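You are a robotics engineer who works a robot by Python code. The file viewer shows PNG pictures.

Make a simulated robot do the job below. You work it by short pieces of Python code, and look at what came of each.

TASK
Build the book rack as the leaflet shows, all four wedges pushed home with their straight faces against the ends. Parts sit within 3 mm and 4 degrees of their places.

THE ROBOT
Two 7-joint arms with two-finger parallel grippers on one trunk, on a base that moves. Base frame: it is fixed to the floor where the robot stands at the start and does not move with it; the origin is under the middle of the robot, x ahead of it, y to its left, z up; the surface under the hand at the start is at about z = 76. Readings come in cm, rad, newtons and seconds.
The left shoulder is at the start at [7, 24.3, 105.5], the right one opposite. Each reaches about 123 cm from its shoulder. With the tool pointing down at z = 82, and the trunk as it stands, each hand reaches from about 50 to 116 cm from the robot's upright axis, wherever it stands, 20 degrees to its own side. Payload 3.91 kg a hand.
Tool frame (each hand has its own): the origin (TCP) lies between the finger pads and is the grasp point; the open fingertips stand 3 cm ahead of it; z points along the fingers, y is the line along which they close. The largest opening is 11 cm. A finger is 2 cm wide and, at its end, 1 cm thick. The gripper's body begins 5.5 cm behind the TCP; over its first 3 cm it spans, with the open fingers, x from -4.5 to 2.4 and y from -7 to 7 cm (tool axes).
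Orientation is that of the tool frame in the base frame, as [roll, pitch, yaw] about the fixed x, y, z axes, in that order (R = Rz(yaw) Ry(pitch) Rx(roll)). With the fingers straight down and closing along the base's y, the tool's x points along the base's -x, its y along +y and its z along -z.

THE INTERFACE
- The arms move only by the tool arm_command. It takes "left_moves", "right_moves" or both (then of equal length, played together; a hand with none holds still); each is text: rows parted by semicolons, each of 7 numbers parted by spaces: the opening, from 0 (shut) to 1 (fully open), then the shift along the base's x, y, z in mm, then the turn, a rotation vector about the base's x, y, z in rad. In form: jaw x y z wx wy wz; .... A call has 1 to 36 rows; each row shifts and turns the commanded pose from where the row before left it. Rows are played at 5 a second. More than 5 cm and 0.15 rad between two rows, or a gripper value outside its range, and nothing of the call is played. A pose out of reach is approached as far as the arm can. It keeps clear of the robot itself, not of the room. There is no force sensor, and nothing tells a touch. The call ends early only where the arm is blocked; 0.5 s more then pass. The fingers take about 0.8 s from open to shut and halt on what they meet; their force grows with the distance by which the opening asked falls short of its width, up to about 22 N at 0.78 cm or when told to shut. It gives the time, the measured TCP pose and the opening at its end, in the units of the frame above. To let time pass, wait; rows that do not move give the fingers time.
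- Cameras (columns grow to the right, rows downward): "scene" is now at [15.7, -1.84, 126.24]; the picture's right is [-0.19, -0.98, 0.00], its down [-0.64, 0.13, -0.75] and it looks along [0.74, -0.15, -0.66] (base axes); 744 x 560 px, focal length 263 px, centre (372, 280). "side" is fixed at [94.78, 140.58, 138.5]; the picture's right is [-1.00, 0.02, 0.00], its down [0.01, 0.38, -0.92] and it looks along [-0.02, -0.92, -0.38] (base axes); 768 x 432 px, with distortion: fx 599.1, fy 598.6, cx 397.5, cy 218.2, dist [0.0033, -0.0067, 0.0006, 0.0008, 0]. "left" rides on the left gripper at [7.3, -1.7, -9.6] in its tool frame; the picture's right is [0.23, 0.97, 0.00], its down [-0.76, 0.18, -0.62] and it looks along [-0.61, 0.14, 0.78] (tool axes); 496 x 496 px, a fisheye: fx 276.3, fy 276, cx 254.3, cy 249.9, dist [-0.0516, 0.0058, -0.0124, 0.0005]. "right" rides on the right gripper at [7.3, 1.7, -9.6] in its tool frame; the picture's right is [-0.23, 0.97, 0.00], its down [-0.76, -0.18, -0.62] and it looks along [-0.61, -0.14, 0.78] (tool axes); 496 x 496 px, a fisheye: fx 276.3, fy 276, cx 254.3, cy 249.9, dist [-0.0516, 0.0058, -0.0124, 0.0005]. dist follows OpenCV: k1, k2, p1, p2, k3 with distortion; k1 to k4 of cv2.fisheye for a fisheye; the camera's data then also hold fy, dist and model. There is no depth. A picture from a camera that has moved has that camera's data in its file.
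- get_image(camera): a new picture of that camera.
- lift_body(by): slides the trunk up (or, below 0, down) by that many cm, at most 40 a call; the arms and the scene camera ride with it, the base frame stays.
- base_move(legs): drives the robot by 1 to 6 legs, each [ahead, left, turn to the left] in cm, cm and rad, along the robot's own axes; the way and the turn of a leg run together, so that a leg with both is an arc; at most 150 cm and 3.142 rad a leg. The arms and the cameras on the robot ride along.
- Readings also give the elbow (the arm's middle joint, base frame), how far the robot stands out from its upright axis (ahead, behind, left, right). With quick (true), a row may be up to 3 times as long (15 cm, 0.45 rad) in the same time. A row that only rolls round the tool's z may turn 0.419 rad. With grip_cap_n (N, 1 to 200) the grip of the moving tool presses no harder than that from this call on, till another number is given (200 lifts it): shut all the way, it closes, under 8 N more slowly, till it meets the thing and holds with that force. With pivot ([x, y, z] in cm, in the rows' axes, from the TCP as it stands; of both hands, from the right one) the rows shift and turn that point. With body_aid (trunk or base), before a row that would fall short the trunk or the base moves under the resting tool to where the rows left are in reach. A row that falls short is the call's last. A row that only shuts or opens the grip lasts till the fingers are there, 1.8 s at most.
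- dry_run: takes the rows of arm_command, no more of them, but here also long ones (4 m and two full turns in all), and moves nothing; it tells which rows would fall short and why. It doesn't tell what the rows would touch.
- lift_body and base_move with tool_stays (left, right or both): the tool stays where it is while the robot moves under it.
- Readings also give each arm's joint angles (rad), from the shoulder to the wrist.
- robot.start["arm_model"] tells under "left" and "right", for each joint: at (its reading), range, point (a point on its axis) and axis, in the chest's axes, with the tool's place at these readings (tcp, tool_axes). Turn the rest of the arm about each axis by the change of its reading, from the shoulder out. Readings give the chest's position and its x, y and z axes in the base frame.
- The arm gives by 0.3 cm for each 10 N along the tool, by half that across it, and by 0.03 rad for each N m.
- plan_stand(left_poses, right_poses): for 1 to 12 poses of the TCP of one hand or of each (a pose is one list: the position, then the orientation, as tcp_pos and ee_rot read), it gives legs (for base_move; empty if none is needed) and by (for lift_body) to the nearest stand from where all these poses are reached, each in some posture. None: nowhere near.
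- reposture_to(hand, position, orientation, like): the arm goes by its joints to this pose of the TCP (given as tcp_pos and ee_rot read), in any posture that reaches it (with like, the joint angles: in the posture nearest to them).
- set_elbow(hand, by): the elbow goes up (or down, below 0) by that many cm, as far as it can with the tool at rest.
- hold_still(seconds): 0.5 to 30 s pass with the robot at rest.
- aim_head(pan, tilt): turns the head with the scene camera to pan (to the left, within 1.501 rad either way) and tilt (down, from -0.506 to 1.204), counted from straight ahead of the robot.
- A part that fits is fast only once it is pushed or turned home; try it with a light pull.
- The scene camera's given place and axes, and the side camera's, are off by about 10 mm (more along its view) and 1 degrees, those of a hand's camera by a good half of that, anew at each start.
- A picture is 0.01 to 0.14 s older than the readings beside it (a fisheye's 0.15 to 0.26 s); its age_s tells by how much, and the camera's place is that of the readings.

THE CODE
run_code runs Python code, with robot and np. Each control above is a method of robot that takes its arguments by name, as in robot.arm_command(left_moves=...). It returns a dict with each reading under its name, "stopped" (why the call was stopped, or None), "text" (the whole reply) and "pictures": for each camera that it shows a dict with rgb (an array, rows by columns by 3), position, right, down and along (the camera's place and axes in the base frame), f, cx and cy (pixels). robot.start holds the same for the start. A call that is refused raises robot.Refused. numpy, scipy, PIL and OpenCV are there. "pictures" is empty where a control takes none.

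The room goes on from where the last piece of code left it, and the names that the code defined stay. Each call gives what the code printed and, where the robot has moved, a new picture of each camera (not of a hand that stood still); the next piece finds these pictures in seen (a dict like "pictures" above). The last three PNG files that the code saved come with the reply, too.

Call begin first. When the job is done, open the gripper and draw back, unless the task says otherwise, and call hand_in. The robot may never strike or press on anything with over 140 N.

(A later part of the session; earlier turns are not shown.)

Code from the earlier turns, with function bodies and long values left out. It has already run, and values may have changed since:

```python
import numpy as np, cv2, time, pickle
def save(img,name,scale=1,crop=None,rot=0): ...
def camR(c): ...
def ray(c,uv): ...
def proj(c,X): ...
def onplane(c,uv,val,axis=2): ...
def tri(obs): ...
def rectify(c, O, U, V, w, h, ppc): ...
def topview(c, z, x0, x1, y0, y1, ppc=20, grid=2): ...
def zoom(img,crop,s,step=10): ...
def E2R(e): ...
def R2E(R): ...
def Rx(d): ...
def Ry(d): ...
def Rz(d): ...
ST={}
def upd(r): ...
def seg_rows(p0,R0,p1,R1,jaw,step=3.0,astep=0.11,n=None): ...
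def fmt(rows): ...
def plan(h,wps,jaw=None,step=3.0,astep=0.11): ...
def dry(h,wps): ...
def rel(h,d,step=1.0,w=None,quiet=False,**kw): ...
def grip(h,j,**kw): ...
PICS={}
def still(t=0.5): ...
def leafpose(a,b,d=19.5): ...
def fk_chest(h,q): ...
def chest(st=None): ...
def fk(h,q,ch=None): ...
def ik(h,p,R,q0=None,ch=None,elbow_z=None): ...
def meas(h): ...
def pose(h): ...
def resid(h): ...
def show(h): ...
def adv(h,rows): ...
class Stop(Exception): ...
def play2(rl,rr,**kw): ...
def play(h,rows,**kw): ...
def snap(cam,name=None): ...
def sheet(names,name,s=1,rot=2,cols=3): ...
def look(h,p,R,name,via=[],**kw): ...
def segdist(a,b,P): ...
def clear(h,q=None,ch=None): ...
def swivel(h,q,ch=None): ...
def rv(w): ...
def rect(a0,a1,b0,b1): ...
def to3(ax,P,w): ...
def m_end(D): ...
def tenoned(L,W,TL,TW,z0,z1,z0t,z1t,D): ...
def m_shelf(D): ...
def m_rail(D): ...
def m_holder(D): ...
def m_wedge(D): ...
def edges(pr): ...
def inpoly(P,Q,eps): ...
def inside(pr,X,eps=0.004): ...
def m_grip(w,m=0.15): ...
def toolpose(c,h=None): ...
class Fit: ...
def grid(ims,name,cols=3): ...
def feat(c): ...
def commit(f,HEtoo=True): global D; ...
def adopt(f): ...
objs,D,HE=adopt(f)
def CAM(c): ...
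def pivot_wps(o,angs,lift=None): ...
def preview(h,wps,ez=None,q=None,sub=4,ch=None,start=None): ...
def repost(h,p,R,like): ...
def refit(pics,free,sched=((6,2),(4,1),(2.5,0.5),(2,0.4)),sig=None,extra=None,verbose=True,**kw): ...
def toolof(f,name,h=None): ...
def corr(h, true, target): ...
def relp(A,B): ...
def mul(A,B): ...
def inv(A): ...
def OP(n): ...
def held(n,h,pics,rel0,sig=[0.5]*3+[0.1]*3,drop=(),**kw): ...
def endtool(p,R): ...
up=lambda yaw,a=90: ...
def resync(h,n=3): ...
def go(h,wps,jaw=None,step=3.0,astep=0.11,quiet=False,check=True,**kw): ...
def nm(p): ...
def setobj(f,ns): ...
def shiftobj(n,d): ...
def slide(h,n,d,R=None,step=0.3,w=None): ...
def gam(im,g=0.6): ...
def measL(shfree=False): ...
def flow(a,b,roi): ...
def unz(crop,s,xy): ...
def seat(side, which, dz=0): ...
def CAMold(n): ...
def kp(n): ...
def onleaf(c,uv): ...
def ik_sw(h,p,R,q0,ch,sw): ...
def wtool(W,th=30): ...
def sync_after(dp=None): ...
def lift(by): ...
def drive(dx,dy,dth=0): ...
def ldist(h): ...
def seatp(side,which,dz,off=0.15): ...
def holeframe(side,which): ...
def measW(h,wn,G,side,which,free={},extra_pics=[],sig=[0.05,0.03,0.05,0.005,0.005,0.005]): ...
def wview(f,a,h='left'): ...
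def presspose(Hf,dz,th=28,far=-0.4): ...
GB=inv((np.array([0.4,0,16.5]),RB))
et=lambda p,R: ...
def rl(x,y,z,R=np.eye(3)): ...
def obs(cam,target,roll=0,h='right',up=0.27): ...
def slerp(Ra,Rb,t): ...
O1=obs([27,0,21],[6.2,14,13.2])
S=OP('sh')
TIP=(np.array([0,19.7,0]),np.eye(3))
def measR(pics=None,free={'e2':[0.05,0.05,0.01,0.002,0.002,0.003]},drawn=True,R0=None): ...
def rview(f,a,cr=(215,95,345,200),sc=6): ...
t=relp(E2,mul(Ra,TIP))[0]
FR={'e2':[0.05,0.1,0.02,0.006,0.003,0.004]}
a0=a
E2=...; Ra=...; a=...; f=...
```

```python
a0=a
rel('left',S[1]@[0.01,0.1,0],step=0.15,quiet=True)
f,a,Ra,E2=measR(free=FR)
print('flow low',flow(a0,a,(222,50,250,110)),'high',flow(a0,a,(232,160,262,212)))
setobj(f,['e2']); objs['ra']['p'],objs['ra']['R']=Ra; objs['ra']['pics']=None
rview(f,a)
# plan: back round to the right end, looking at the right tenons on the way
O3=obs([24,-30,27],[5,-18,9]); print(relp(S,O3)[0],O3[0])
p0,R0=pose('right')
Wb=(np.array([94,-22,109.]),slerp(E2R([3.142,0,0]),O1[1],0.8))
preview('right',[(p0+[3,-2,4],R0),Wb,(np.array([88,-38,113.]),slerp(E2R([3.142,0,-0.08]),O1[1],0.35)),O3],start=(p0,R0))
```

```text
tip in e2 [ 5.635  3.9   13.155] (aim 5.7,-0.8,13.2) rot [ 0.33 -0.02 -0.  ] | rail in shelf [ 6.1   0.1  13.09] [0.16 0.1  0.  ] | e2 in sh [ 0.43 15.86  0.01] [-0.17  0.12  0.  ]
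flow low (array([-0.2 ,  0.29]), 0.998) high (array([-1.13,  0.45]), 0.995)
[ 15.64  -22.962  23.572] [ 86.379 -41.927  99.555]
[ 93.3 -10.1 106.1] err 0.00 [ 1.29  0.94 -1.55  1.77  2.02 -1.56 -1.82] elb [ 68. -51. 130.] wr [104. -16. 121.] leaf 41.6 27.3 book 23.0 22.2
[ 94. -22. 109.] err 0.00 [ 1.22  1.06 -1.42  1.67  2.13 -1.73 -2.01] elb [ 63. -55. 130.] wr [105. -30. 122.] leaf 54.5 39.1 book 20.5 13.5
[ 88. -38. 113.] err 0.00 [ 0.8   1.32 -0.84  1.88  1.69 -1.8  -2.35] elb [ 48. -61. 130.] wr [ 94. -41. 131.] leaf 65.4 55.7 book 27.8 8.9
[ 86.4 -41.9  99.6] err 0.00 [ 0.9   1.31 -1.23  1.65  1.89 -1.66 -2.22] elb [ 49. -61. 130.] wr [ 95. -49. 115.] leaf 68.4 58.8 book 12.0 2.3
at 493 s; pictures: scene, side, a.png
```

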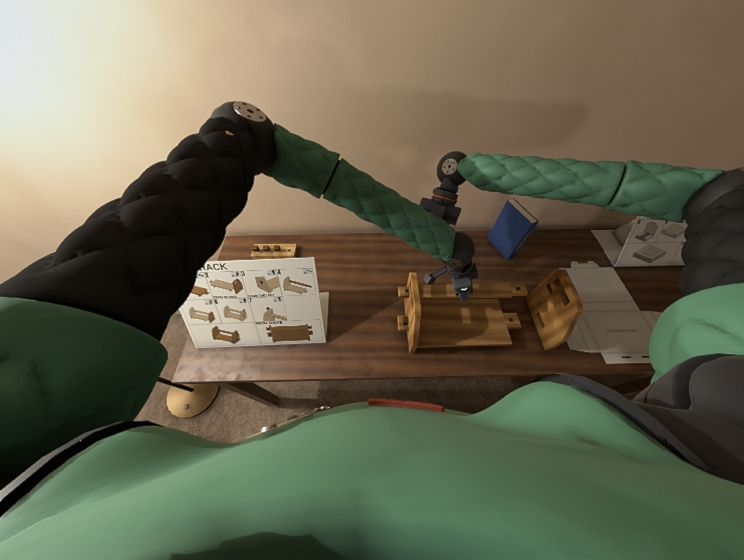

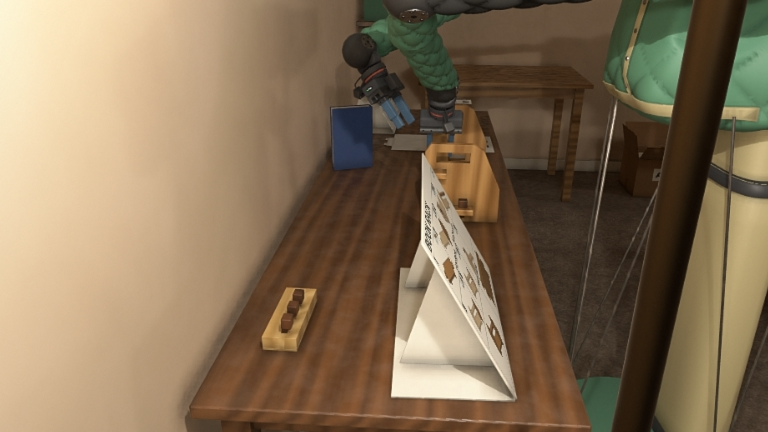

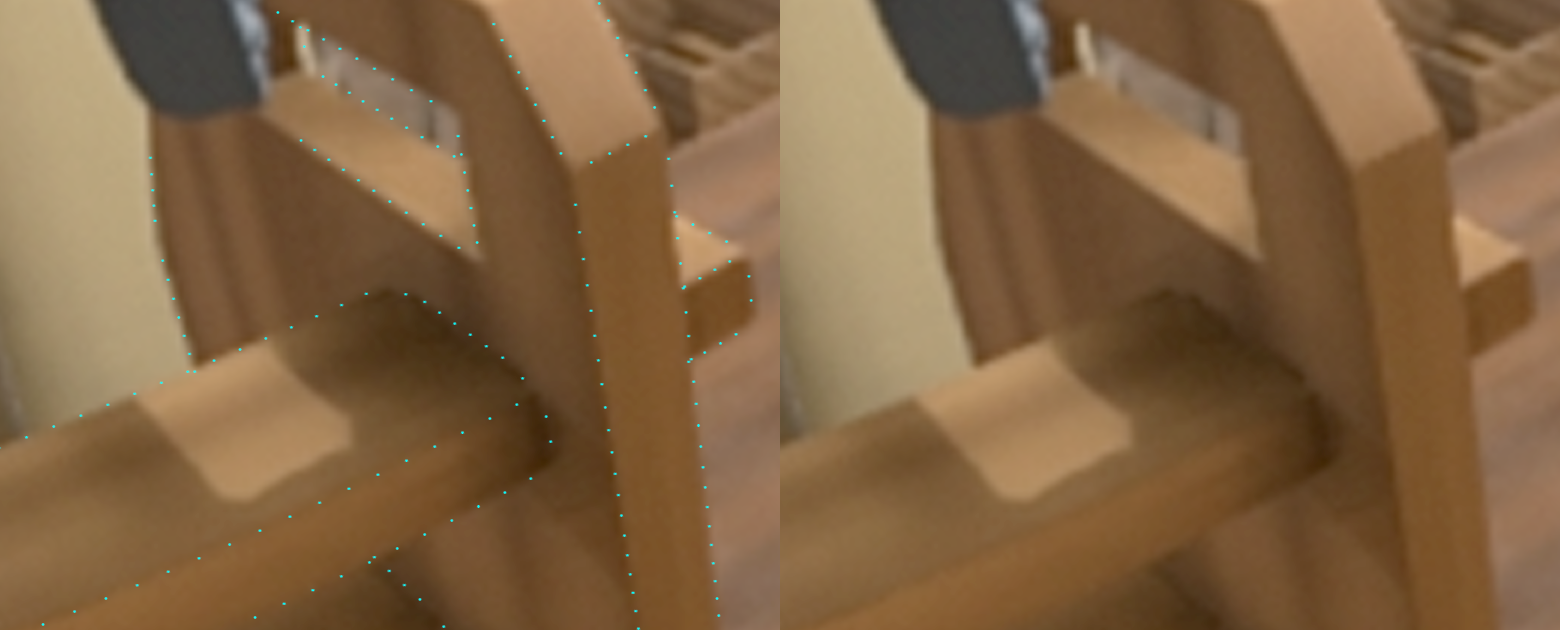

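```python
for cam in ([26,-10,23],[26,-12,24],[25,-13,25]):
    O3=obs(cam,[5,-17,10]); print(cam,relp(S,O3)[0],O3[0], O3[0]+O3[1]@HE['right'][0])
    W1=(p0+[3,-2,3],R0); W2=(np.array([93,-22,106.]),slerp(R0,O3[1],0.4)); W3=(O3[0]+[1,1,5],O3[1])
    preview('right',[W1,W2,W3,O3],start=(p0,R0))
```

```text
[26, -10, 23] [ 14.898 -12.134  21.165] [ 86.539 -31.074  97.148] [ 97.78  -29.87   98.983]
[ 93.3 -10.1 105.1] err 0.00 [ 1.29  0.93 -1.57  1.77  2.02 -1.54 -1.83] elb [ 69. -51. 130.] wr [104. -16. 120.] leaf 41.2 27.3 book 22.4 21.7
[ 93. -22. 106.] err 0.00 [ 1.26  1.01 -1.51  1.69  1.94 -1.84 -2.19] elb [ 65. -53. 130.] wr [105. -25. 120.] leaf 49.4 39.6 book 20.4 11.7
[ 87.5 -30.1 102.1] err 0.00 [ 1.23  1.08 -1.58  1.76  1.7  -1.99 -2.64] elb [ 62. -55. 130.] wr [100. -27. 116.] leaf 48.7 46.2 book 15.7 5.5
[ 86.5 -31.1  97.1] err 0.00 [ 1.25  1.08 -1.7   1.73  1.67 -1.89 -2.68] elb [ 62. -55. 130.] wr [ 99. -28. 111.] leaf 48.5 46.6 book 11.1 3.1
[26, -12, 24] [ 14.844 -13.128  21.67 ] [ 86.402 -32.061  97.653] [ 97.614 -31.863  99.983]
[ 93.3 -10.1 105.1] err 0.00 [ 1.29  0.93 -1.57  1.77  2.02 -1.54 -1.83] elb [ 69. -51. 130.] wr [104. -16. 120.] leaf 41.2 27.3 book 22.4 21.7
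[ 93. -22. 106.] err 0.00 [ 1.25  1.02 -1.5   1.7   1.94 -1.81 -2.17] elb [ 65. -53. 130.] wr [105. -25. 121.] leaf 49.7 39.5 book 20.4 11.7
[ 87.4 -31.1 102.7] err 0.00 [ 1.2   1.12 -1.52  1.77  1.71 -1.96 -2.59] elb [ 60. -56. 130.] wr [100. -29. 117.] leaf 50.9 47.7 book 15.8 5.2
[ 86.4 -32.1  97.7] err 0.00 [ 1.22  1.11 -1.64  1.74  1.69 -1.86 -2.63] elb [ 60. -56. 130.] wr [ 99. -30. 112.] leaf 50.6 48.3 book 10.8 2.5
[25, -13, 25] [ 13.963 -13.692  22.022] [ 85.478 -32.549  98.004] [ 96.534 -32.776 100.983]
[ 93.3 -10.1 105.1] err 0.00 [ 1.29  0.93 -1.57  1.77  2.02 -1.54 -1.83] elb [ 69. -51. 130.] wr [104. -16. 120.] leaf 41.2 27.3 book 22.4 21.7
[ 93. -22. 106.] err 0.00 [ 1.25  1.03 -1.49  1.71  1.93 -1.79 -2.16] elb [ 64. -54. 130.] wr [104. -25. 121.] leaf 49.8 39.5 book 20.6 11.7
[ 86.5 -31.5 103. ] err 0.00 [ 1.16  1.16 -1.47  1.81  1.69 -1.92 -2.57] elb [ 58. -57. 130.] wr [ 98. -30. 118.] leaf 51.8 48.3 book 16.4 5.8
[ 85.5 -32.5  98. ] err 0.00 [ 1.18  1.16 -1.59  1.78  1.67 -1.82 -2.61] elb [ 58. -57. 130.] wr [ 97. -31. 113.] leaf 51.4 48.9 book 11.3 3.0
at 493 s; pictures: none, as the robot has not moved
```

```python
O3=obs([26.5,-8.5,23],[5,-16,10])
W1=(p0+[3,-2,3],R0); W2=(np.array([93,-21,106.]),slerp(R0,O3[1],0.4)); W3=(O3[0]+[1,1,5],O3[1])
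go('right',[W1,W2,W3],step=2,astep=0.08); print(fk('right',ST['right_joint angles'])[2][5].round(0),clear('right'))
still(0.6); b1=nm('Q'); snap('right',b1)
go('right',[O3],step=1.5); still(0.6); b2=nm('Q'); snap('right',b2)
RT=(np.array([0,-19.7,0]),np.eye(3))
def measT(pics,free={'sh':[0.05,0.05,0,0,0,0.002],'e1':[0.1,0.1,0,0,0,0.005]},**kw):
    fr=dict(free); fr['ra']=[0.1,0.1,0.1,0.005,0.005,0.005]
    f=refit(pics,fr,sp=0.2,sr=0.2,verbose=False,sched=((4,1.2),(2.5,0.6),(2,0.4),(2,0.4)),**kw)
    Ra=f.opose('ra',f.x); Sh=f.opose('sh',f.x); t=relp(Sh,mul(Ra,RT))
    print('right tip in shelf',t[0],'rot',t[1].round(2),'centre',relp(Sh,Ra)[0].round(2),'| e1',*[v.round(2) for v in relp(Sh,f.opose('e1',f.x))],'| sh moved',*[v.round(2) for v in relp(S,Sh)])
    return f
f=measT([b1,b2]); f=measT([b2])
grid([gam(f.draw(b2,2,None,2),0.7),gam(np.rot90(zoom(PICS[b2]['rgb'],(0,0,496,496),2,0),2),0.7)],'a.png',2)
```

```text
right cmd [ 88.16 -28.78 102.29] err [-0.23  0.    0.04] deg [ 0.21 -0.24  0.05] grip 4.49 q [ 1.36  1.07 -1.74  1.78  1.75 -1.94 -2.63] elb [ 63. -54. 133.] t 497.0
[100. -25. 117.] {'leaf': (np.float64(47.3), np.float64(44.7)), 'book': (np.float64(17.3), np.float64(7.0))}
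right cmd [ 87.16 -29.78  97.29] err [-0.16  0.04  0.02] deg [ 0.13 -0.09  0.15] grip 4.49 q [ 1.3   1.06 -1.76  1.75  1.7  -1.87 -2.67] elb [ 63. -55. 132.] t 499.0
right tip in shelf [  6.162 -19.617  13.082] rot [0.09 0.12 0.02] centre [ 6.15  0.08 13.12] | e1 [  0.56 -28.04   0.  ] [0.   0.   0.25] | sh moved [-0.01  0.02  0.  ] [0.   0.   0.02]
right tip in shelf [  6.145 -19.622  13.083] rot [ 0.09  0.17 -0.02] centre [ 6.15  0.08 13.11] | e1 [  0.57 -28.04   0.  ] [0.   0.   0.34] | sh moved [-0.01  0.02  0.  ] [0.   0.   0.01]
at 500 s; pictures: scene, right, side, a.png
```

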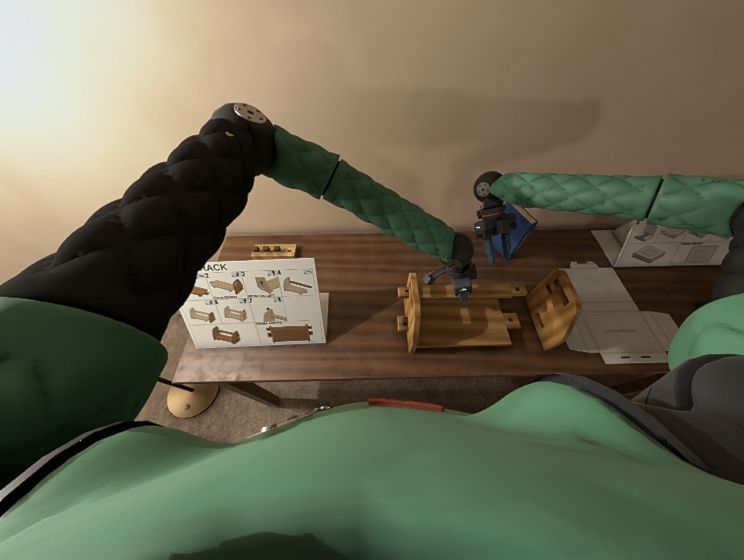

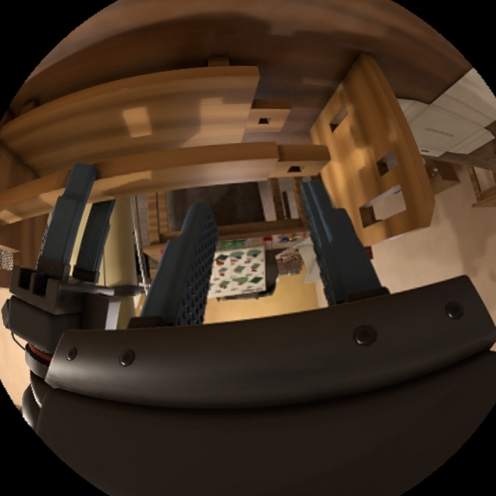

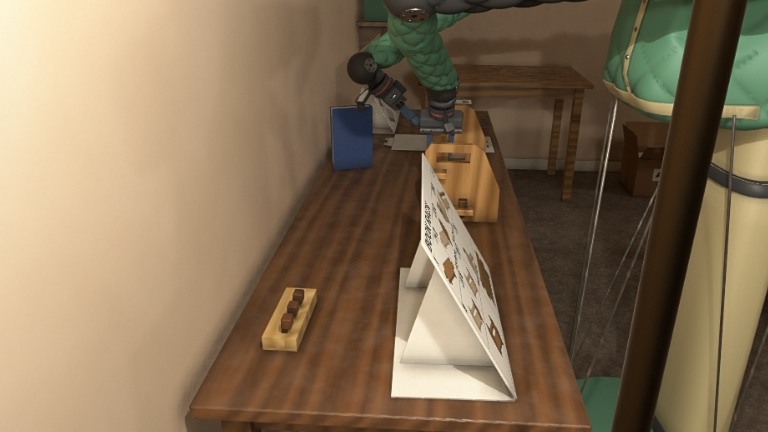

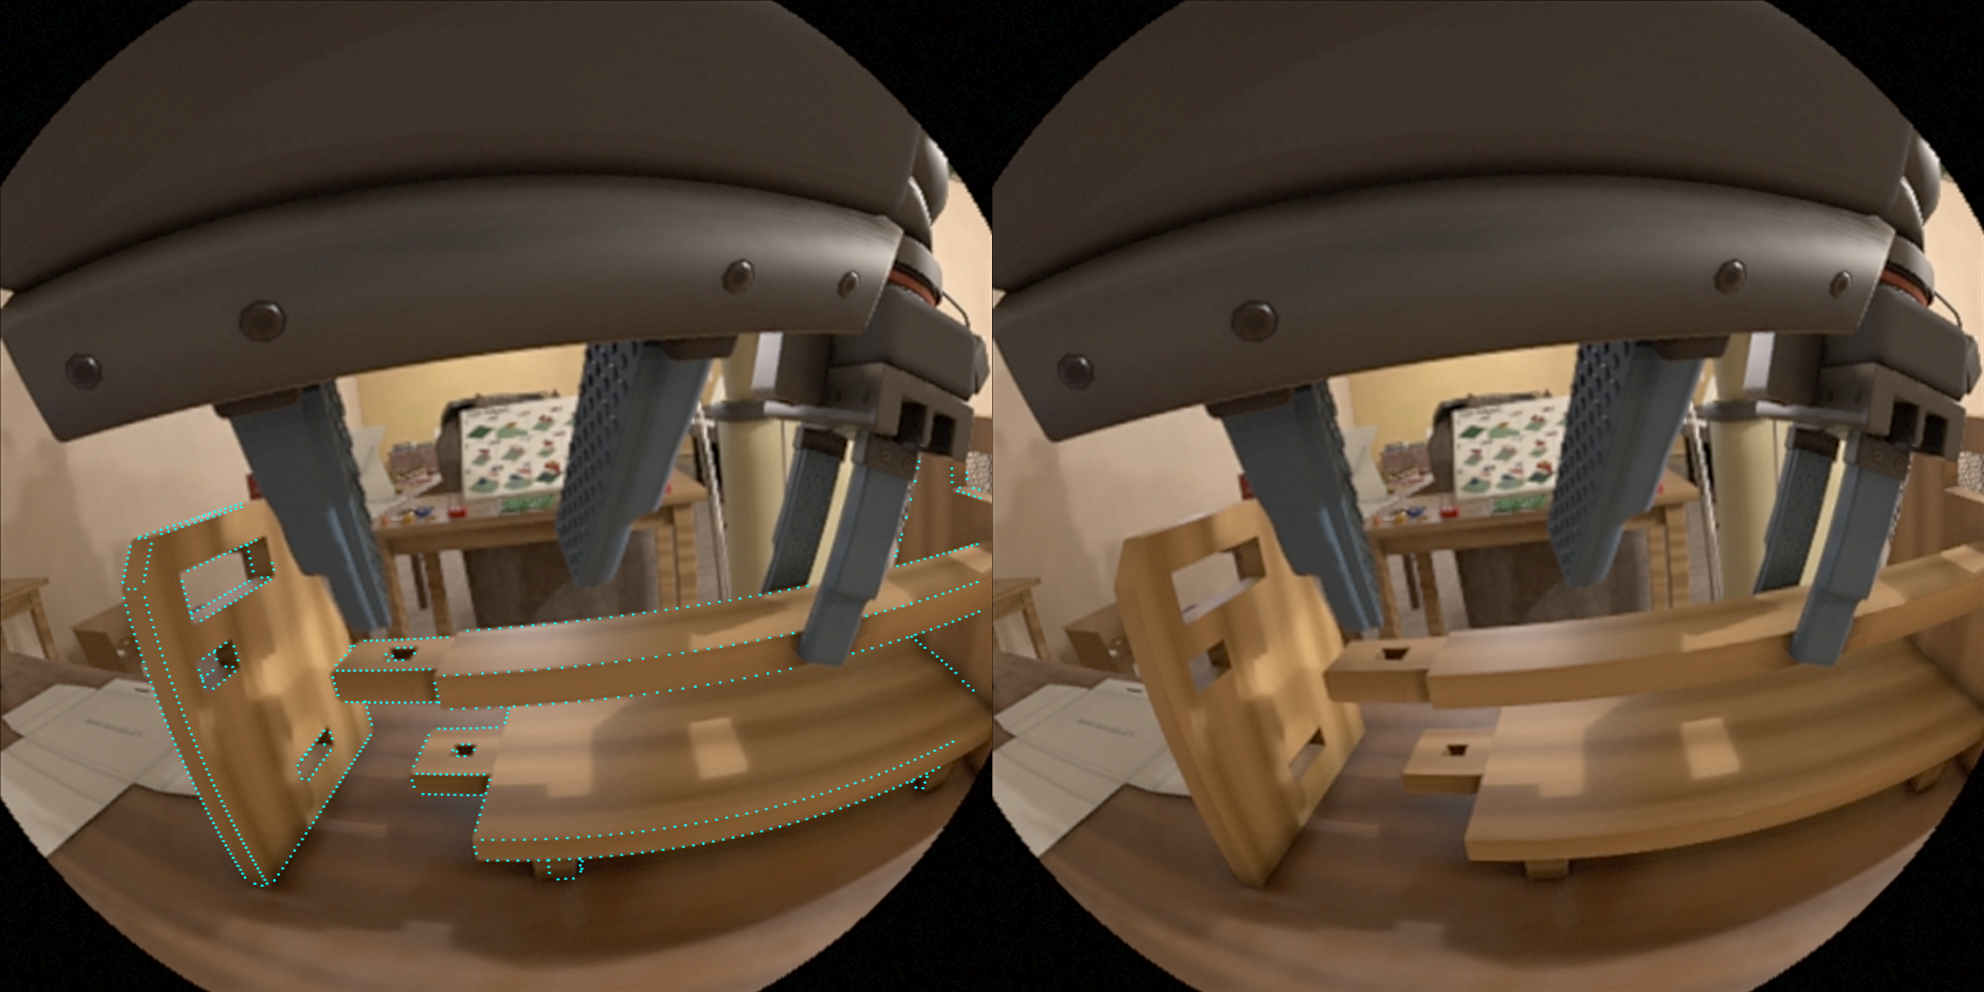

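```python
setobj(f,['ra','e1'])
rel('left',S[1]@[0.03,-0.03,0.09],step=0.3,w=rv(S[1]@np.radians([-0.09,0,0.05])),quiet=True)
still(0.6); b3=nm('Q'); snap('right',b3); f=measT([b3]); setobj(f,['ra'])
rview(f,b3,(230,80,350,200),7)
```

```text
right tip in shelf [  6.169 -19.634  13.181] rot [ 0.01  0.22 -0.01] centre [ 6.17  0.07 13.19] | e1 [  0.57 -28.05   0.  ] [0.   0.   0.34] | sh moved [0.   0.01 0.  ] [ 0.  0. -0.]
at 501 s; pictures: scene, side, a.png
```

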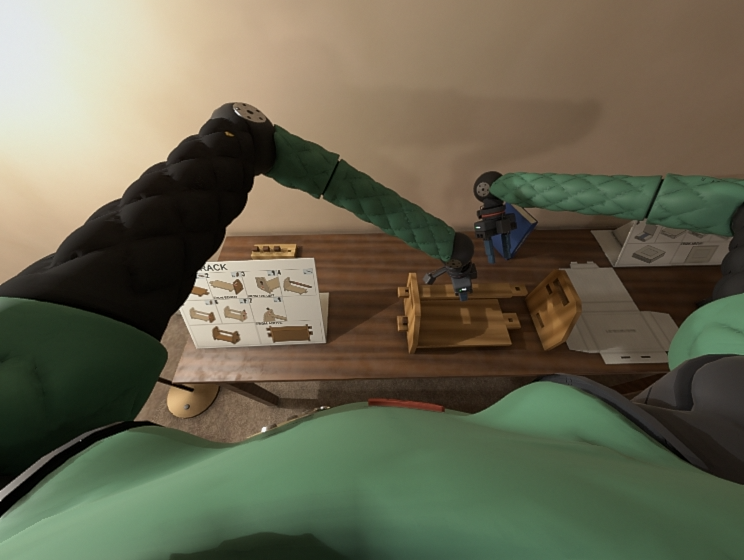

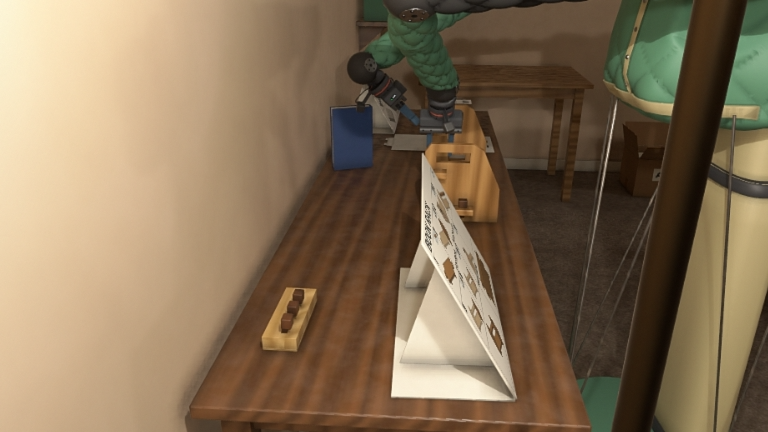

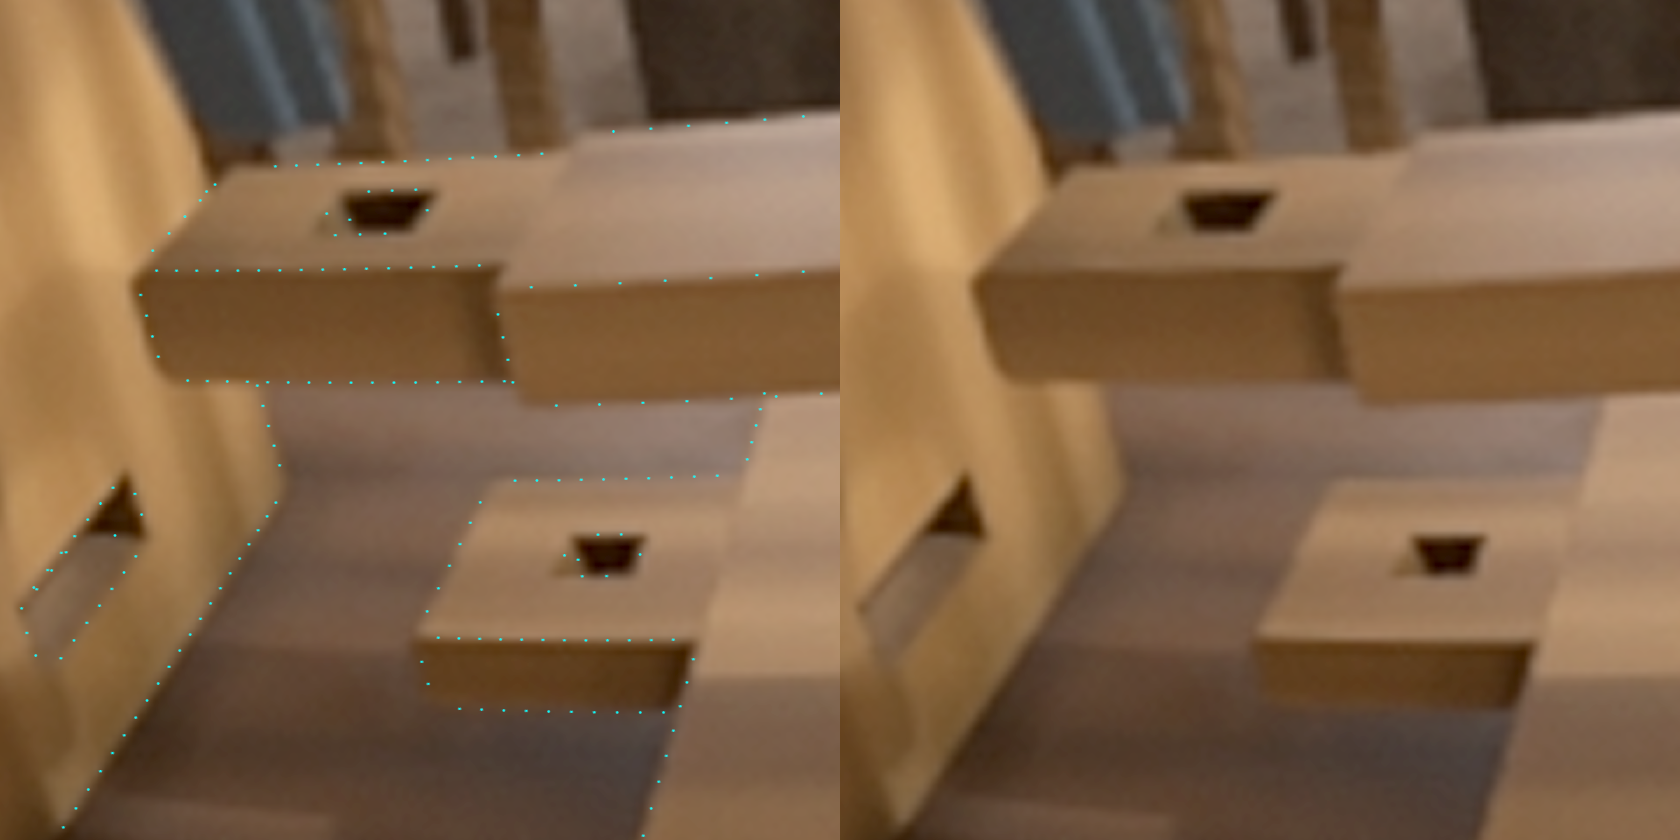

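```python
p0,R0=pose('right')
G1=mul(OP('e1'),GB); H1=(G1[0]+[0,0,10],G1[1]); print(G1)
wps=[(p0+[0,0,8],R0),(np.array([80,-40,107.]),slerp(R0,G1[1],0.7)),H1]
preview('right',wps+[G1,(G1[0]+S[1]@[0,12.3,0],G1[1])],start=(p0,R0))
go('right',wps,step=2.5,astep=0.09); still(0.6); b4=nm('Q'); snap('right',b4)
f=measT([b3,b4]); setobj(f,['ra','e1','sh']); S=OP('sh')
print('tool true vs cmd',relp(pose('right'),toolof(f,b4)))
grid([gam(f.draw(b4,2,None,2),0.7),gam(np.rot90(zoom(PICS[b4]['rgb'],(0,0,496,496),2,0),2),0.7)],'a.png',2)
```

```text
(array([ 70.544, -45.689,  92.483]), array([[ 0.997, -0.077,  0.   ],
       [-0.077, -0.997,  0.   ],
       [ 0.   ,  0.   , -1.   ]]))
[ 87.2 -29.8 105.3] err 0.00 [ 1.31  1.09 -1.64  1.79  1.75 -2.01 -2.63] elb [ 62. -56. 132.] wr [100. -26. 119.] leaf 49.0 46.1 book 18.6 7.4
[ 80. -40. 107.] err 0.00 [ 0.33  1.43 -0.53  2.07  1.45 -1.67 -2.59] elb [ 41. -63. 132.] wr [ 84. -39. 125.] leaf 61.5 57.7 book 24.4 10.7
[ 70.5 -45.7 102.5] err 0.00 [-1.11  1.28  0.8   2.2   1.27 -1.39 -2.65] elb [ 24. -62. 132.] wr [ 71. -46. 121.] leaf 68.0 64.5 book 28.6 18.1
[ 70.5 -45.7  92.5] err 0.00 [-1.01  1.36  0.49  2.1   1.17 -1.18 -2.61] elb [ 28. -63. 132.] wr [ 71. -46. 111.] leaf 66.1 63.8 book 22.4 17.2
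[ 71.6 -33.4  92.5] err 0.00 [-0.19  1.46 -0.41  2.24  1.08 -1.19 -2.29] elb [ 37. -63. 131.] wr [ 72. -33. 111.] leaf 54.0 51.6 book 21.9 16.6
right cmd [ 70.54 -45.69 102.48] err [-0.28  0.27  0.25] deg [0.22 0.21 0.06] grip 4.49 q [ 1.35  1.78 -1.77  2.22  1.34 -1.21 -2.6 ] elb [ 26. -62. 141.] t 504.8
right tip in shelf [  6.203 -19.615  13.205] rot [-0.02  0.24  0.11] centre [ 6.17  0.09 13.2 ] | e1 [  0.58 -28.04   0.  ] [0.   0.   0.31] | sh moved [-0.01  0.    0.  ] [ 0.    0.   -0.02]
tool true vs cmd (array([-0.206, -0.245, -0.28 ]), array([ 0.262, -0.255, -0.212]))
at 505 s; pictures: scene, right, side, a.png
```

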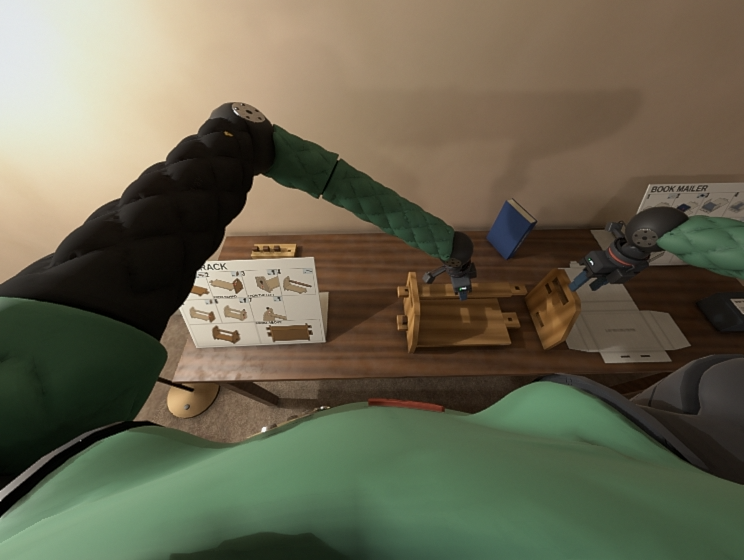

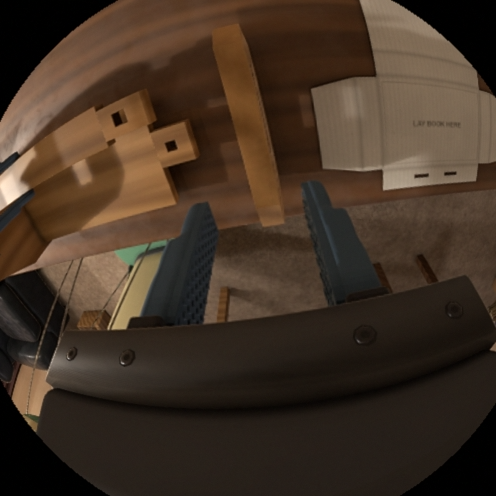

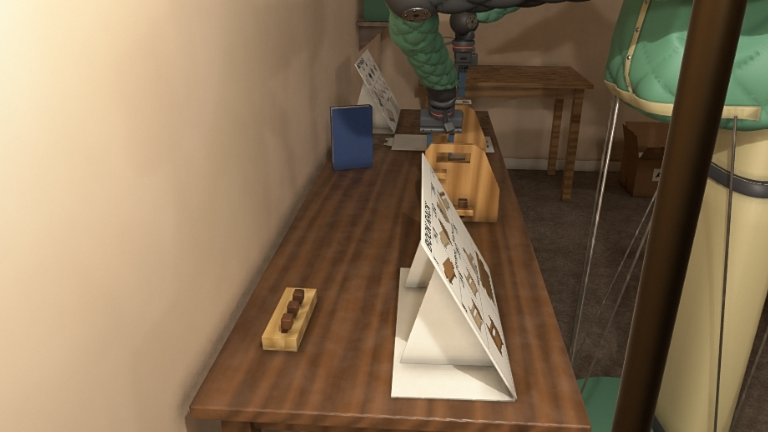

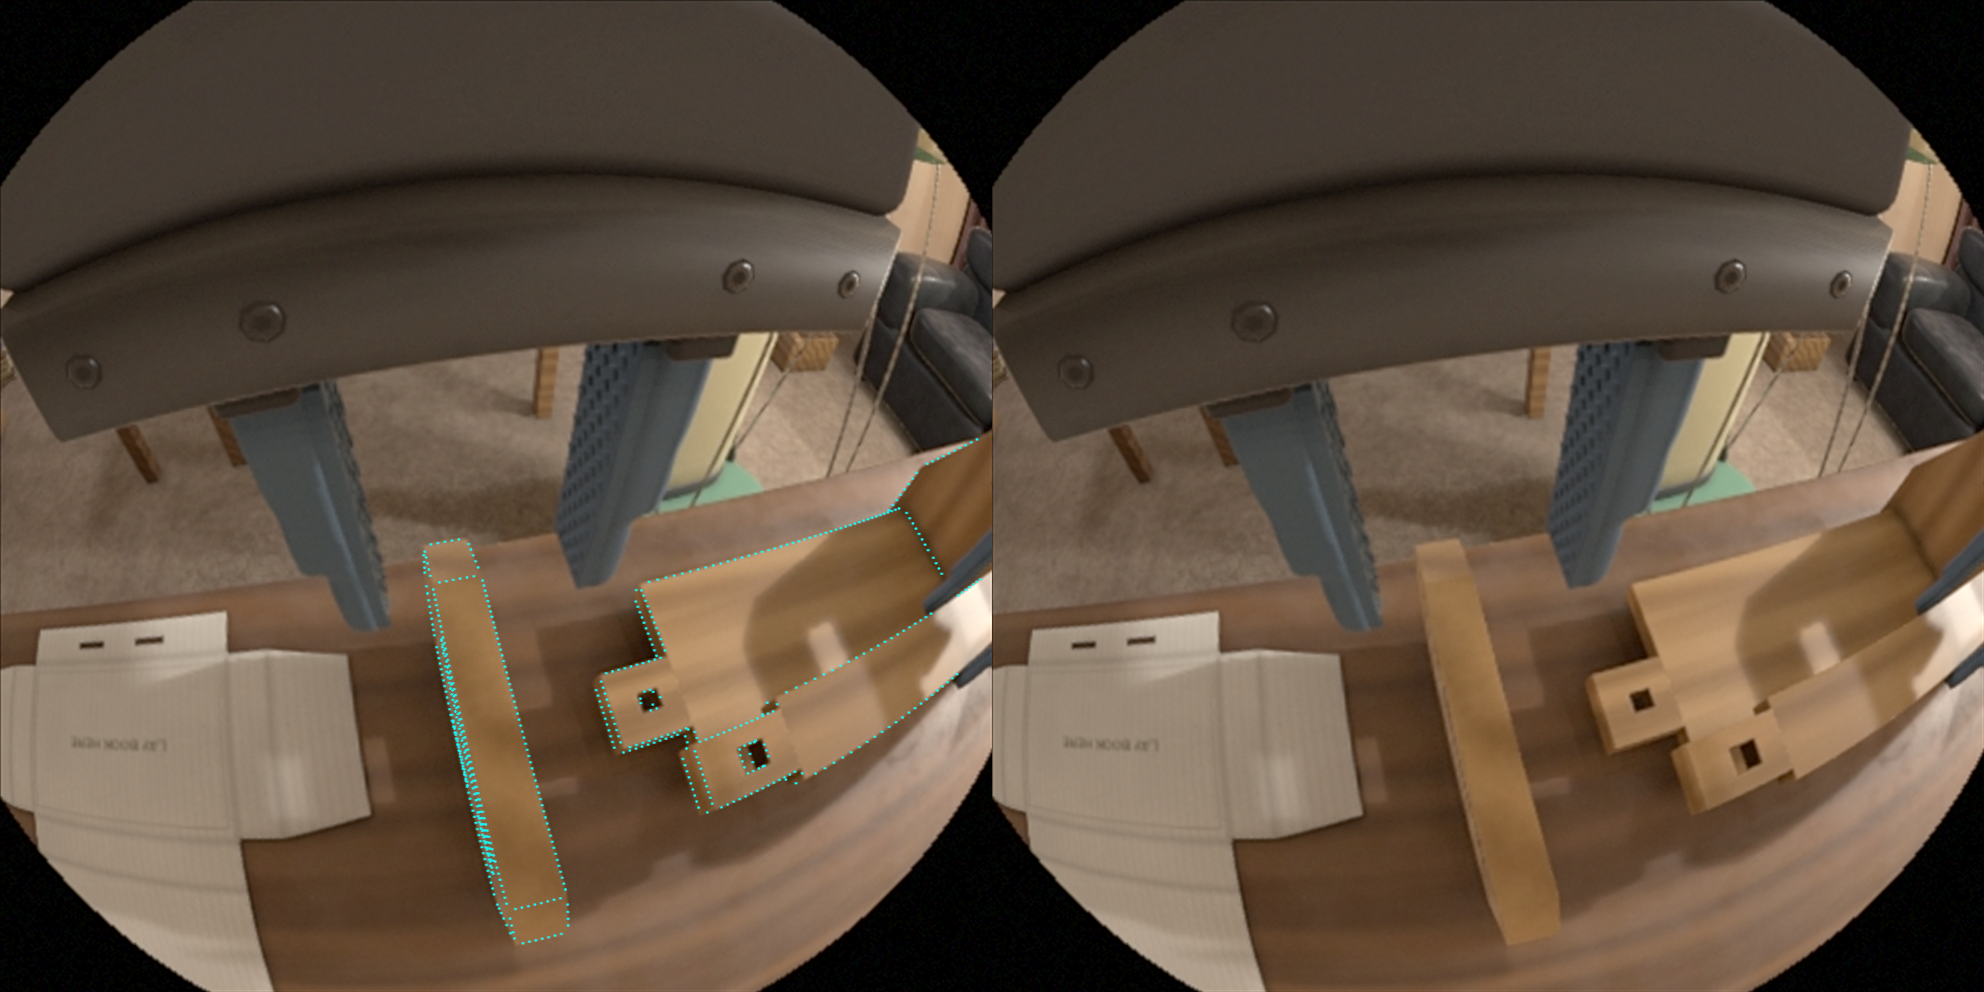

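```python
G1=mul(OP('e1'),GB)
c=corr('right',toolof(f,b4),(G1[0]+[0,0,2],G1[1]))
go('right',[c],step=1.5); still(0.6); b5=nm('Q'); snap('right',b5)
f=measT([b4,b5]); T=toolof(f,b5); print('tool in end',relp(mul(f.opose('e1',f.x),GB),T))
setobj(f,['e1']); G1=mul(OP('e1'),GB)
go('right',[corr('right',T,G1)],step=0.7); still(0.6); b6=nm('Q'); snap('right',b6)
f=measT([b4,b5,b6]); T=toolof(f,b6); print('tool in end',relp(mul(f.opose('e1',f.x),GB),T))
grid([gam(f.draw(b6,2,None,2),0.7),gam(np.rot90(zoom(PICS[b6]['rgb'],(0,0,496,496),2,0),2),0.7)],'a.png',2)
```

```text
right cmd [ 70.71 -45.96  94.2 ] err [-0.1   0.02  0.09] deg [ 0.01  0.14 -0.13] grip 4.49 q [ 1.24  1.7  -1.85  2.13  1.24 -1.04 -2.54] elb [ 31. -63. 140.] t 507.2
right tip in shelf [  6.233 -19.565  13.198] rot [-0.08  0.24  0.23] centre [ 6.15  0.13 13.17] | e1 [  0.6  -28.02   0.  ] [0.   0.   0.38] | sh moved [-0.01 -0.01  0.  ] [ 0.    0.   -0.05]
tool in end (array([ 0.186,  0.256, -1.783]), array([-0.263,  0.154,  0.23 ]))
right cmd [ 70.54 -45.69  92.42] err [-0.23 -0.08  0.1 ] deg [-0.32  0.07  0.33] grip 4.49 q [ 1.22  1.68 -1.86  2.12  1.22 -1.01 -2.54] elb [ 32. -62. 140.] t 508.8
right tip in shelf [  6.232 -19.56   13.211] rot [-0.14  0.24  0.22] centre [ 6.15  0.14 13.16] | e1 [  0.62 -28.02   0.  ] [0.   0.   0.41] | sh moved [-0.01 -0.01  0.  ] [ 0.    0.   -0.06]
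tool in end (array([-0.174,  0.115, -0.03 ]), array([-0.202,  0.159, -0.286]))
at 509 s; pictures: scene, right, side, a.png
```

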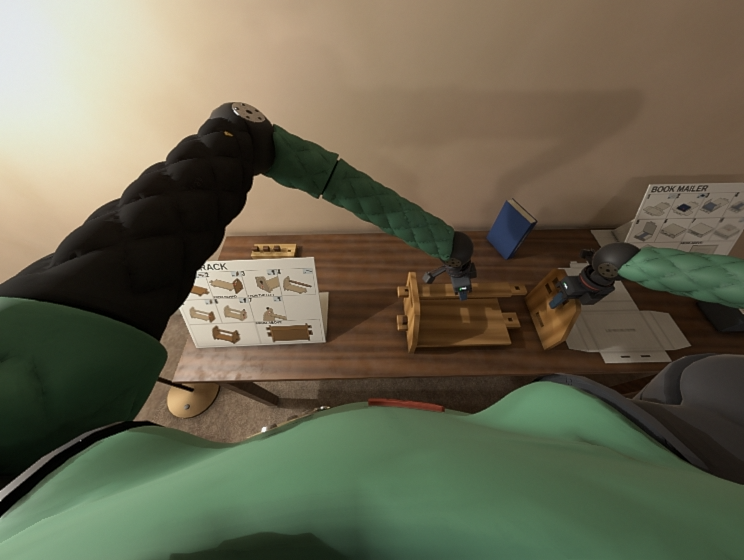

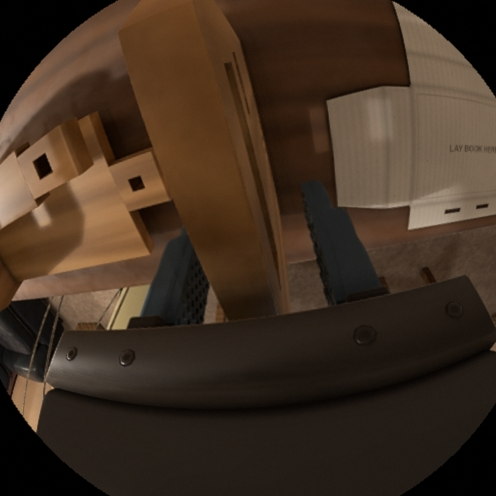

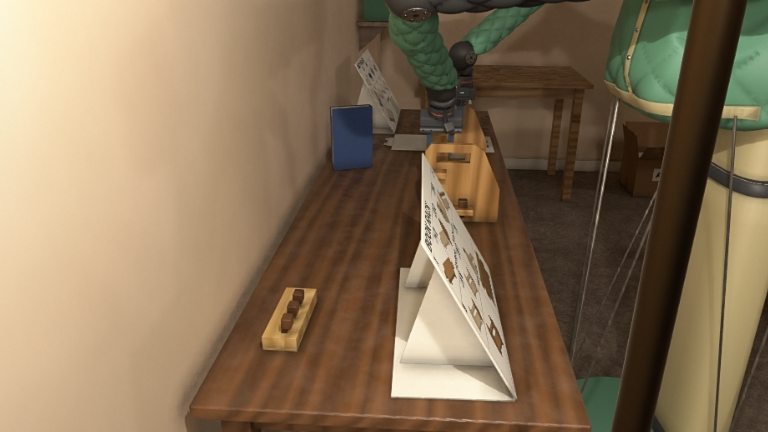

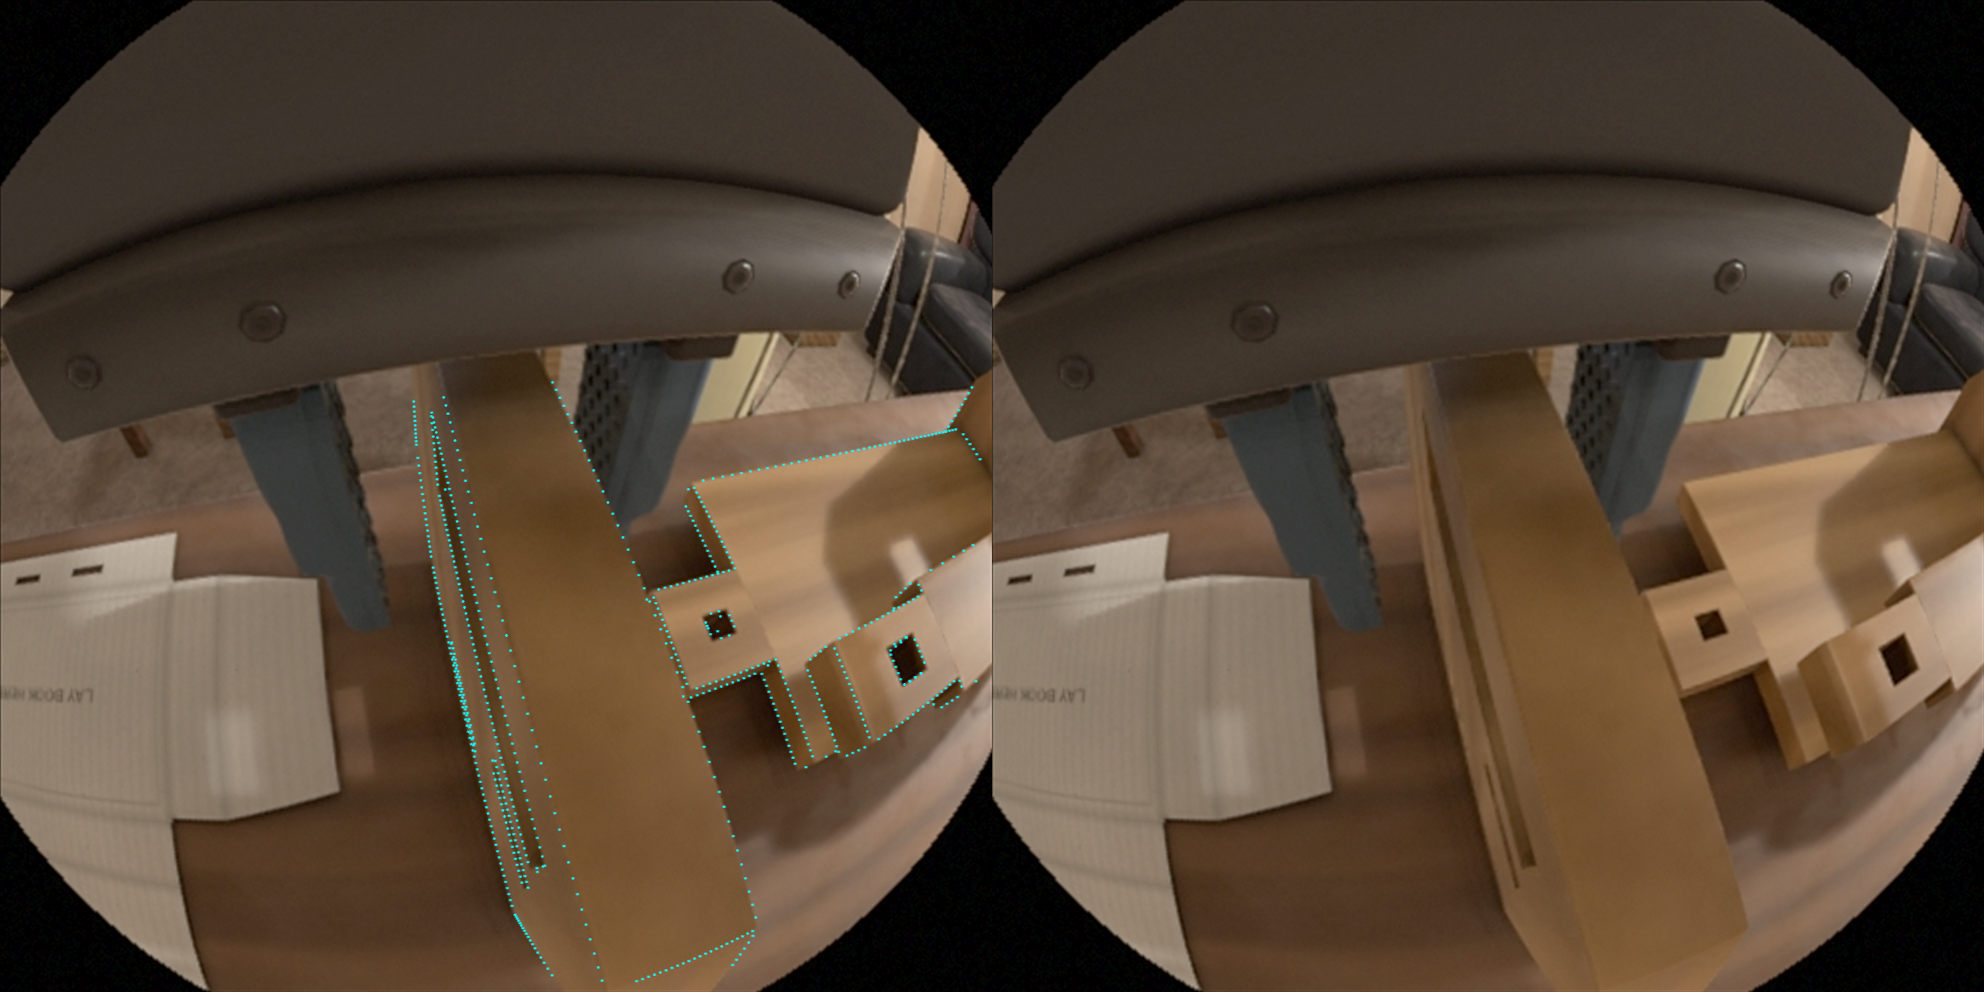

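```python
setobj(f,['e1']); E1pre=OP('e1')
rel('right',S[1]@[0,0.08,0],step=0.3,quiet=True)
grip('right',2.3/11); grip('right',0); still(0.6); b7=nm('Q'); snap('right',b7)
def measE(G=None,sig=[0.02,0.02,0.02,0.002,0.002,0.002],free={},pics=None,quiet=False):
    if pics is None:
        still(0.6); a=nm('Q'); snap('right',a); pics=[a]
    a=pics[-1]; G=GE if G is None else G
    ex={'e1':dict(model='end',p=G[0],R=G[1],frame='right',free=sig,local=True)}
    f=refit(pics,free,extra=ex,sp=0.25,sr=0.25,verbose=False,sched=((5,1.5),(3,0.7),(2,0.4),(2,0.4)))
    E=f.opose('e1',f.x,PICS[a]); Sh=f.opose('sh',f.x); Ra=f.opose('ra',f.x)
    e=relp(Sh,E); ts=relp(E,mul(Sh,(np.array([0,-19.7,3.6]),np.eye(3))))[0]-[-0.5,0.8,3.6]; tr=relp(E,mul(Ra,RT))[0]-[5.7,0.8,13.2]
    print('end in shelf',e[0].round(2),e[1].round(2),'| shelf tip vs mortise',ts.round(2),'rail tip',tr.round(2),'| in-hand',f.g(('o','e1'),f.x)[:3].round(2),np.degrees(f.g(('o','e1'),f.x)[3:]).round(2),'| sh',*[v.round(2) for v in relp(S,Sh)])
    return f,a,E
G0=mul(inv(T),E1pre)
f,a,E=measE(G0,[0.05,0.2,0.05,0.01,0.003,0.01],pics=[b7]); print('vs pre',relp(E1pre,E))
f,a,E=measE(G0,[0.3,0.3,0.3,0.01,0.01,0.01],pics=[b7]); print('vs pre',relp(E1pre,E))
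grid([gam(f.draw(a,2,None,2),0.7),gam(np.rot90(zoom(PICS[a]['rgb'],(0,0,496,496),2,0),2),0.7)],'a.png',2)
```

```text
right cmd [ 70.55 -45.61  92.42] err [-0.17 -0.12  0.1 ] deg [-0.2   0.12  0.33] grip 2.27 q [ 1.22  1.68 -1.86  2.12  1.22 -1.01 -2.54] elb [ 32. -63. 140.] t 510.5
right cmd [ 70.55 -45.61  92.42] err [-0.18 -0.07  0.1 ] deg [ 0.03 -0.02 -0.01] grip 1.58 q [ 1.22  1.68 -1.86  2.12  1.23 -1.01 -2.54] elb [ 32. -63. 140.] t 511.1
end in shelf [  0.65 -28.02  -0.04] [ 0.3  -0.15  0.37] | shelf tip vs mortise [-0.08  7.54 -0.01] rail tip [-0.05  7.64 -0.02] | in-hand [-0.07 -0.17 -0.  ] [-0.17 -0.15  0.2 ] | sh [0. 0. 0.] [0. 0. 0.]
vs pre (array([ 0.069,  0.009, -0.036]), array([ 0.301, -0.149,  0.016]))
end in shelf [  0.55 -28.03  -0.01] [0.28 0.11 0.4 ] | shelf tip vs mortise [ 0.    7.55 -0.03] rail tip [-0.01  7.64 -0.01] | in-hand [-0.16 -0.18  0.02] [-0.19  0.1   0.23] | sh [0. 0. 0.] [0. 0. 0.]
vs pre (array([-0.028, -0.   , -0.013]), array([0.281, 0.106, 0.044]))
at 512 s; pictures: scene, right, side, a.png
```

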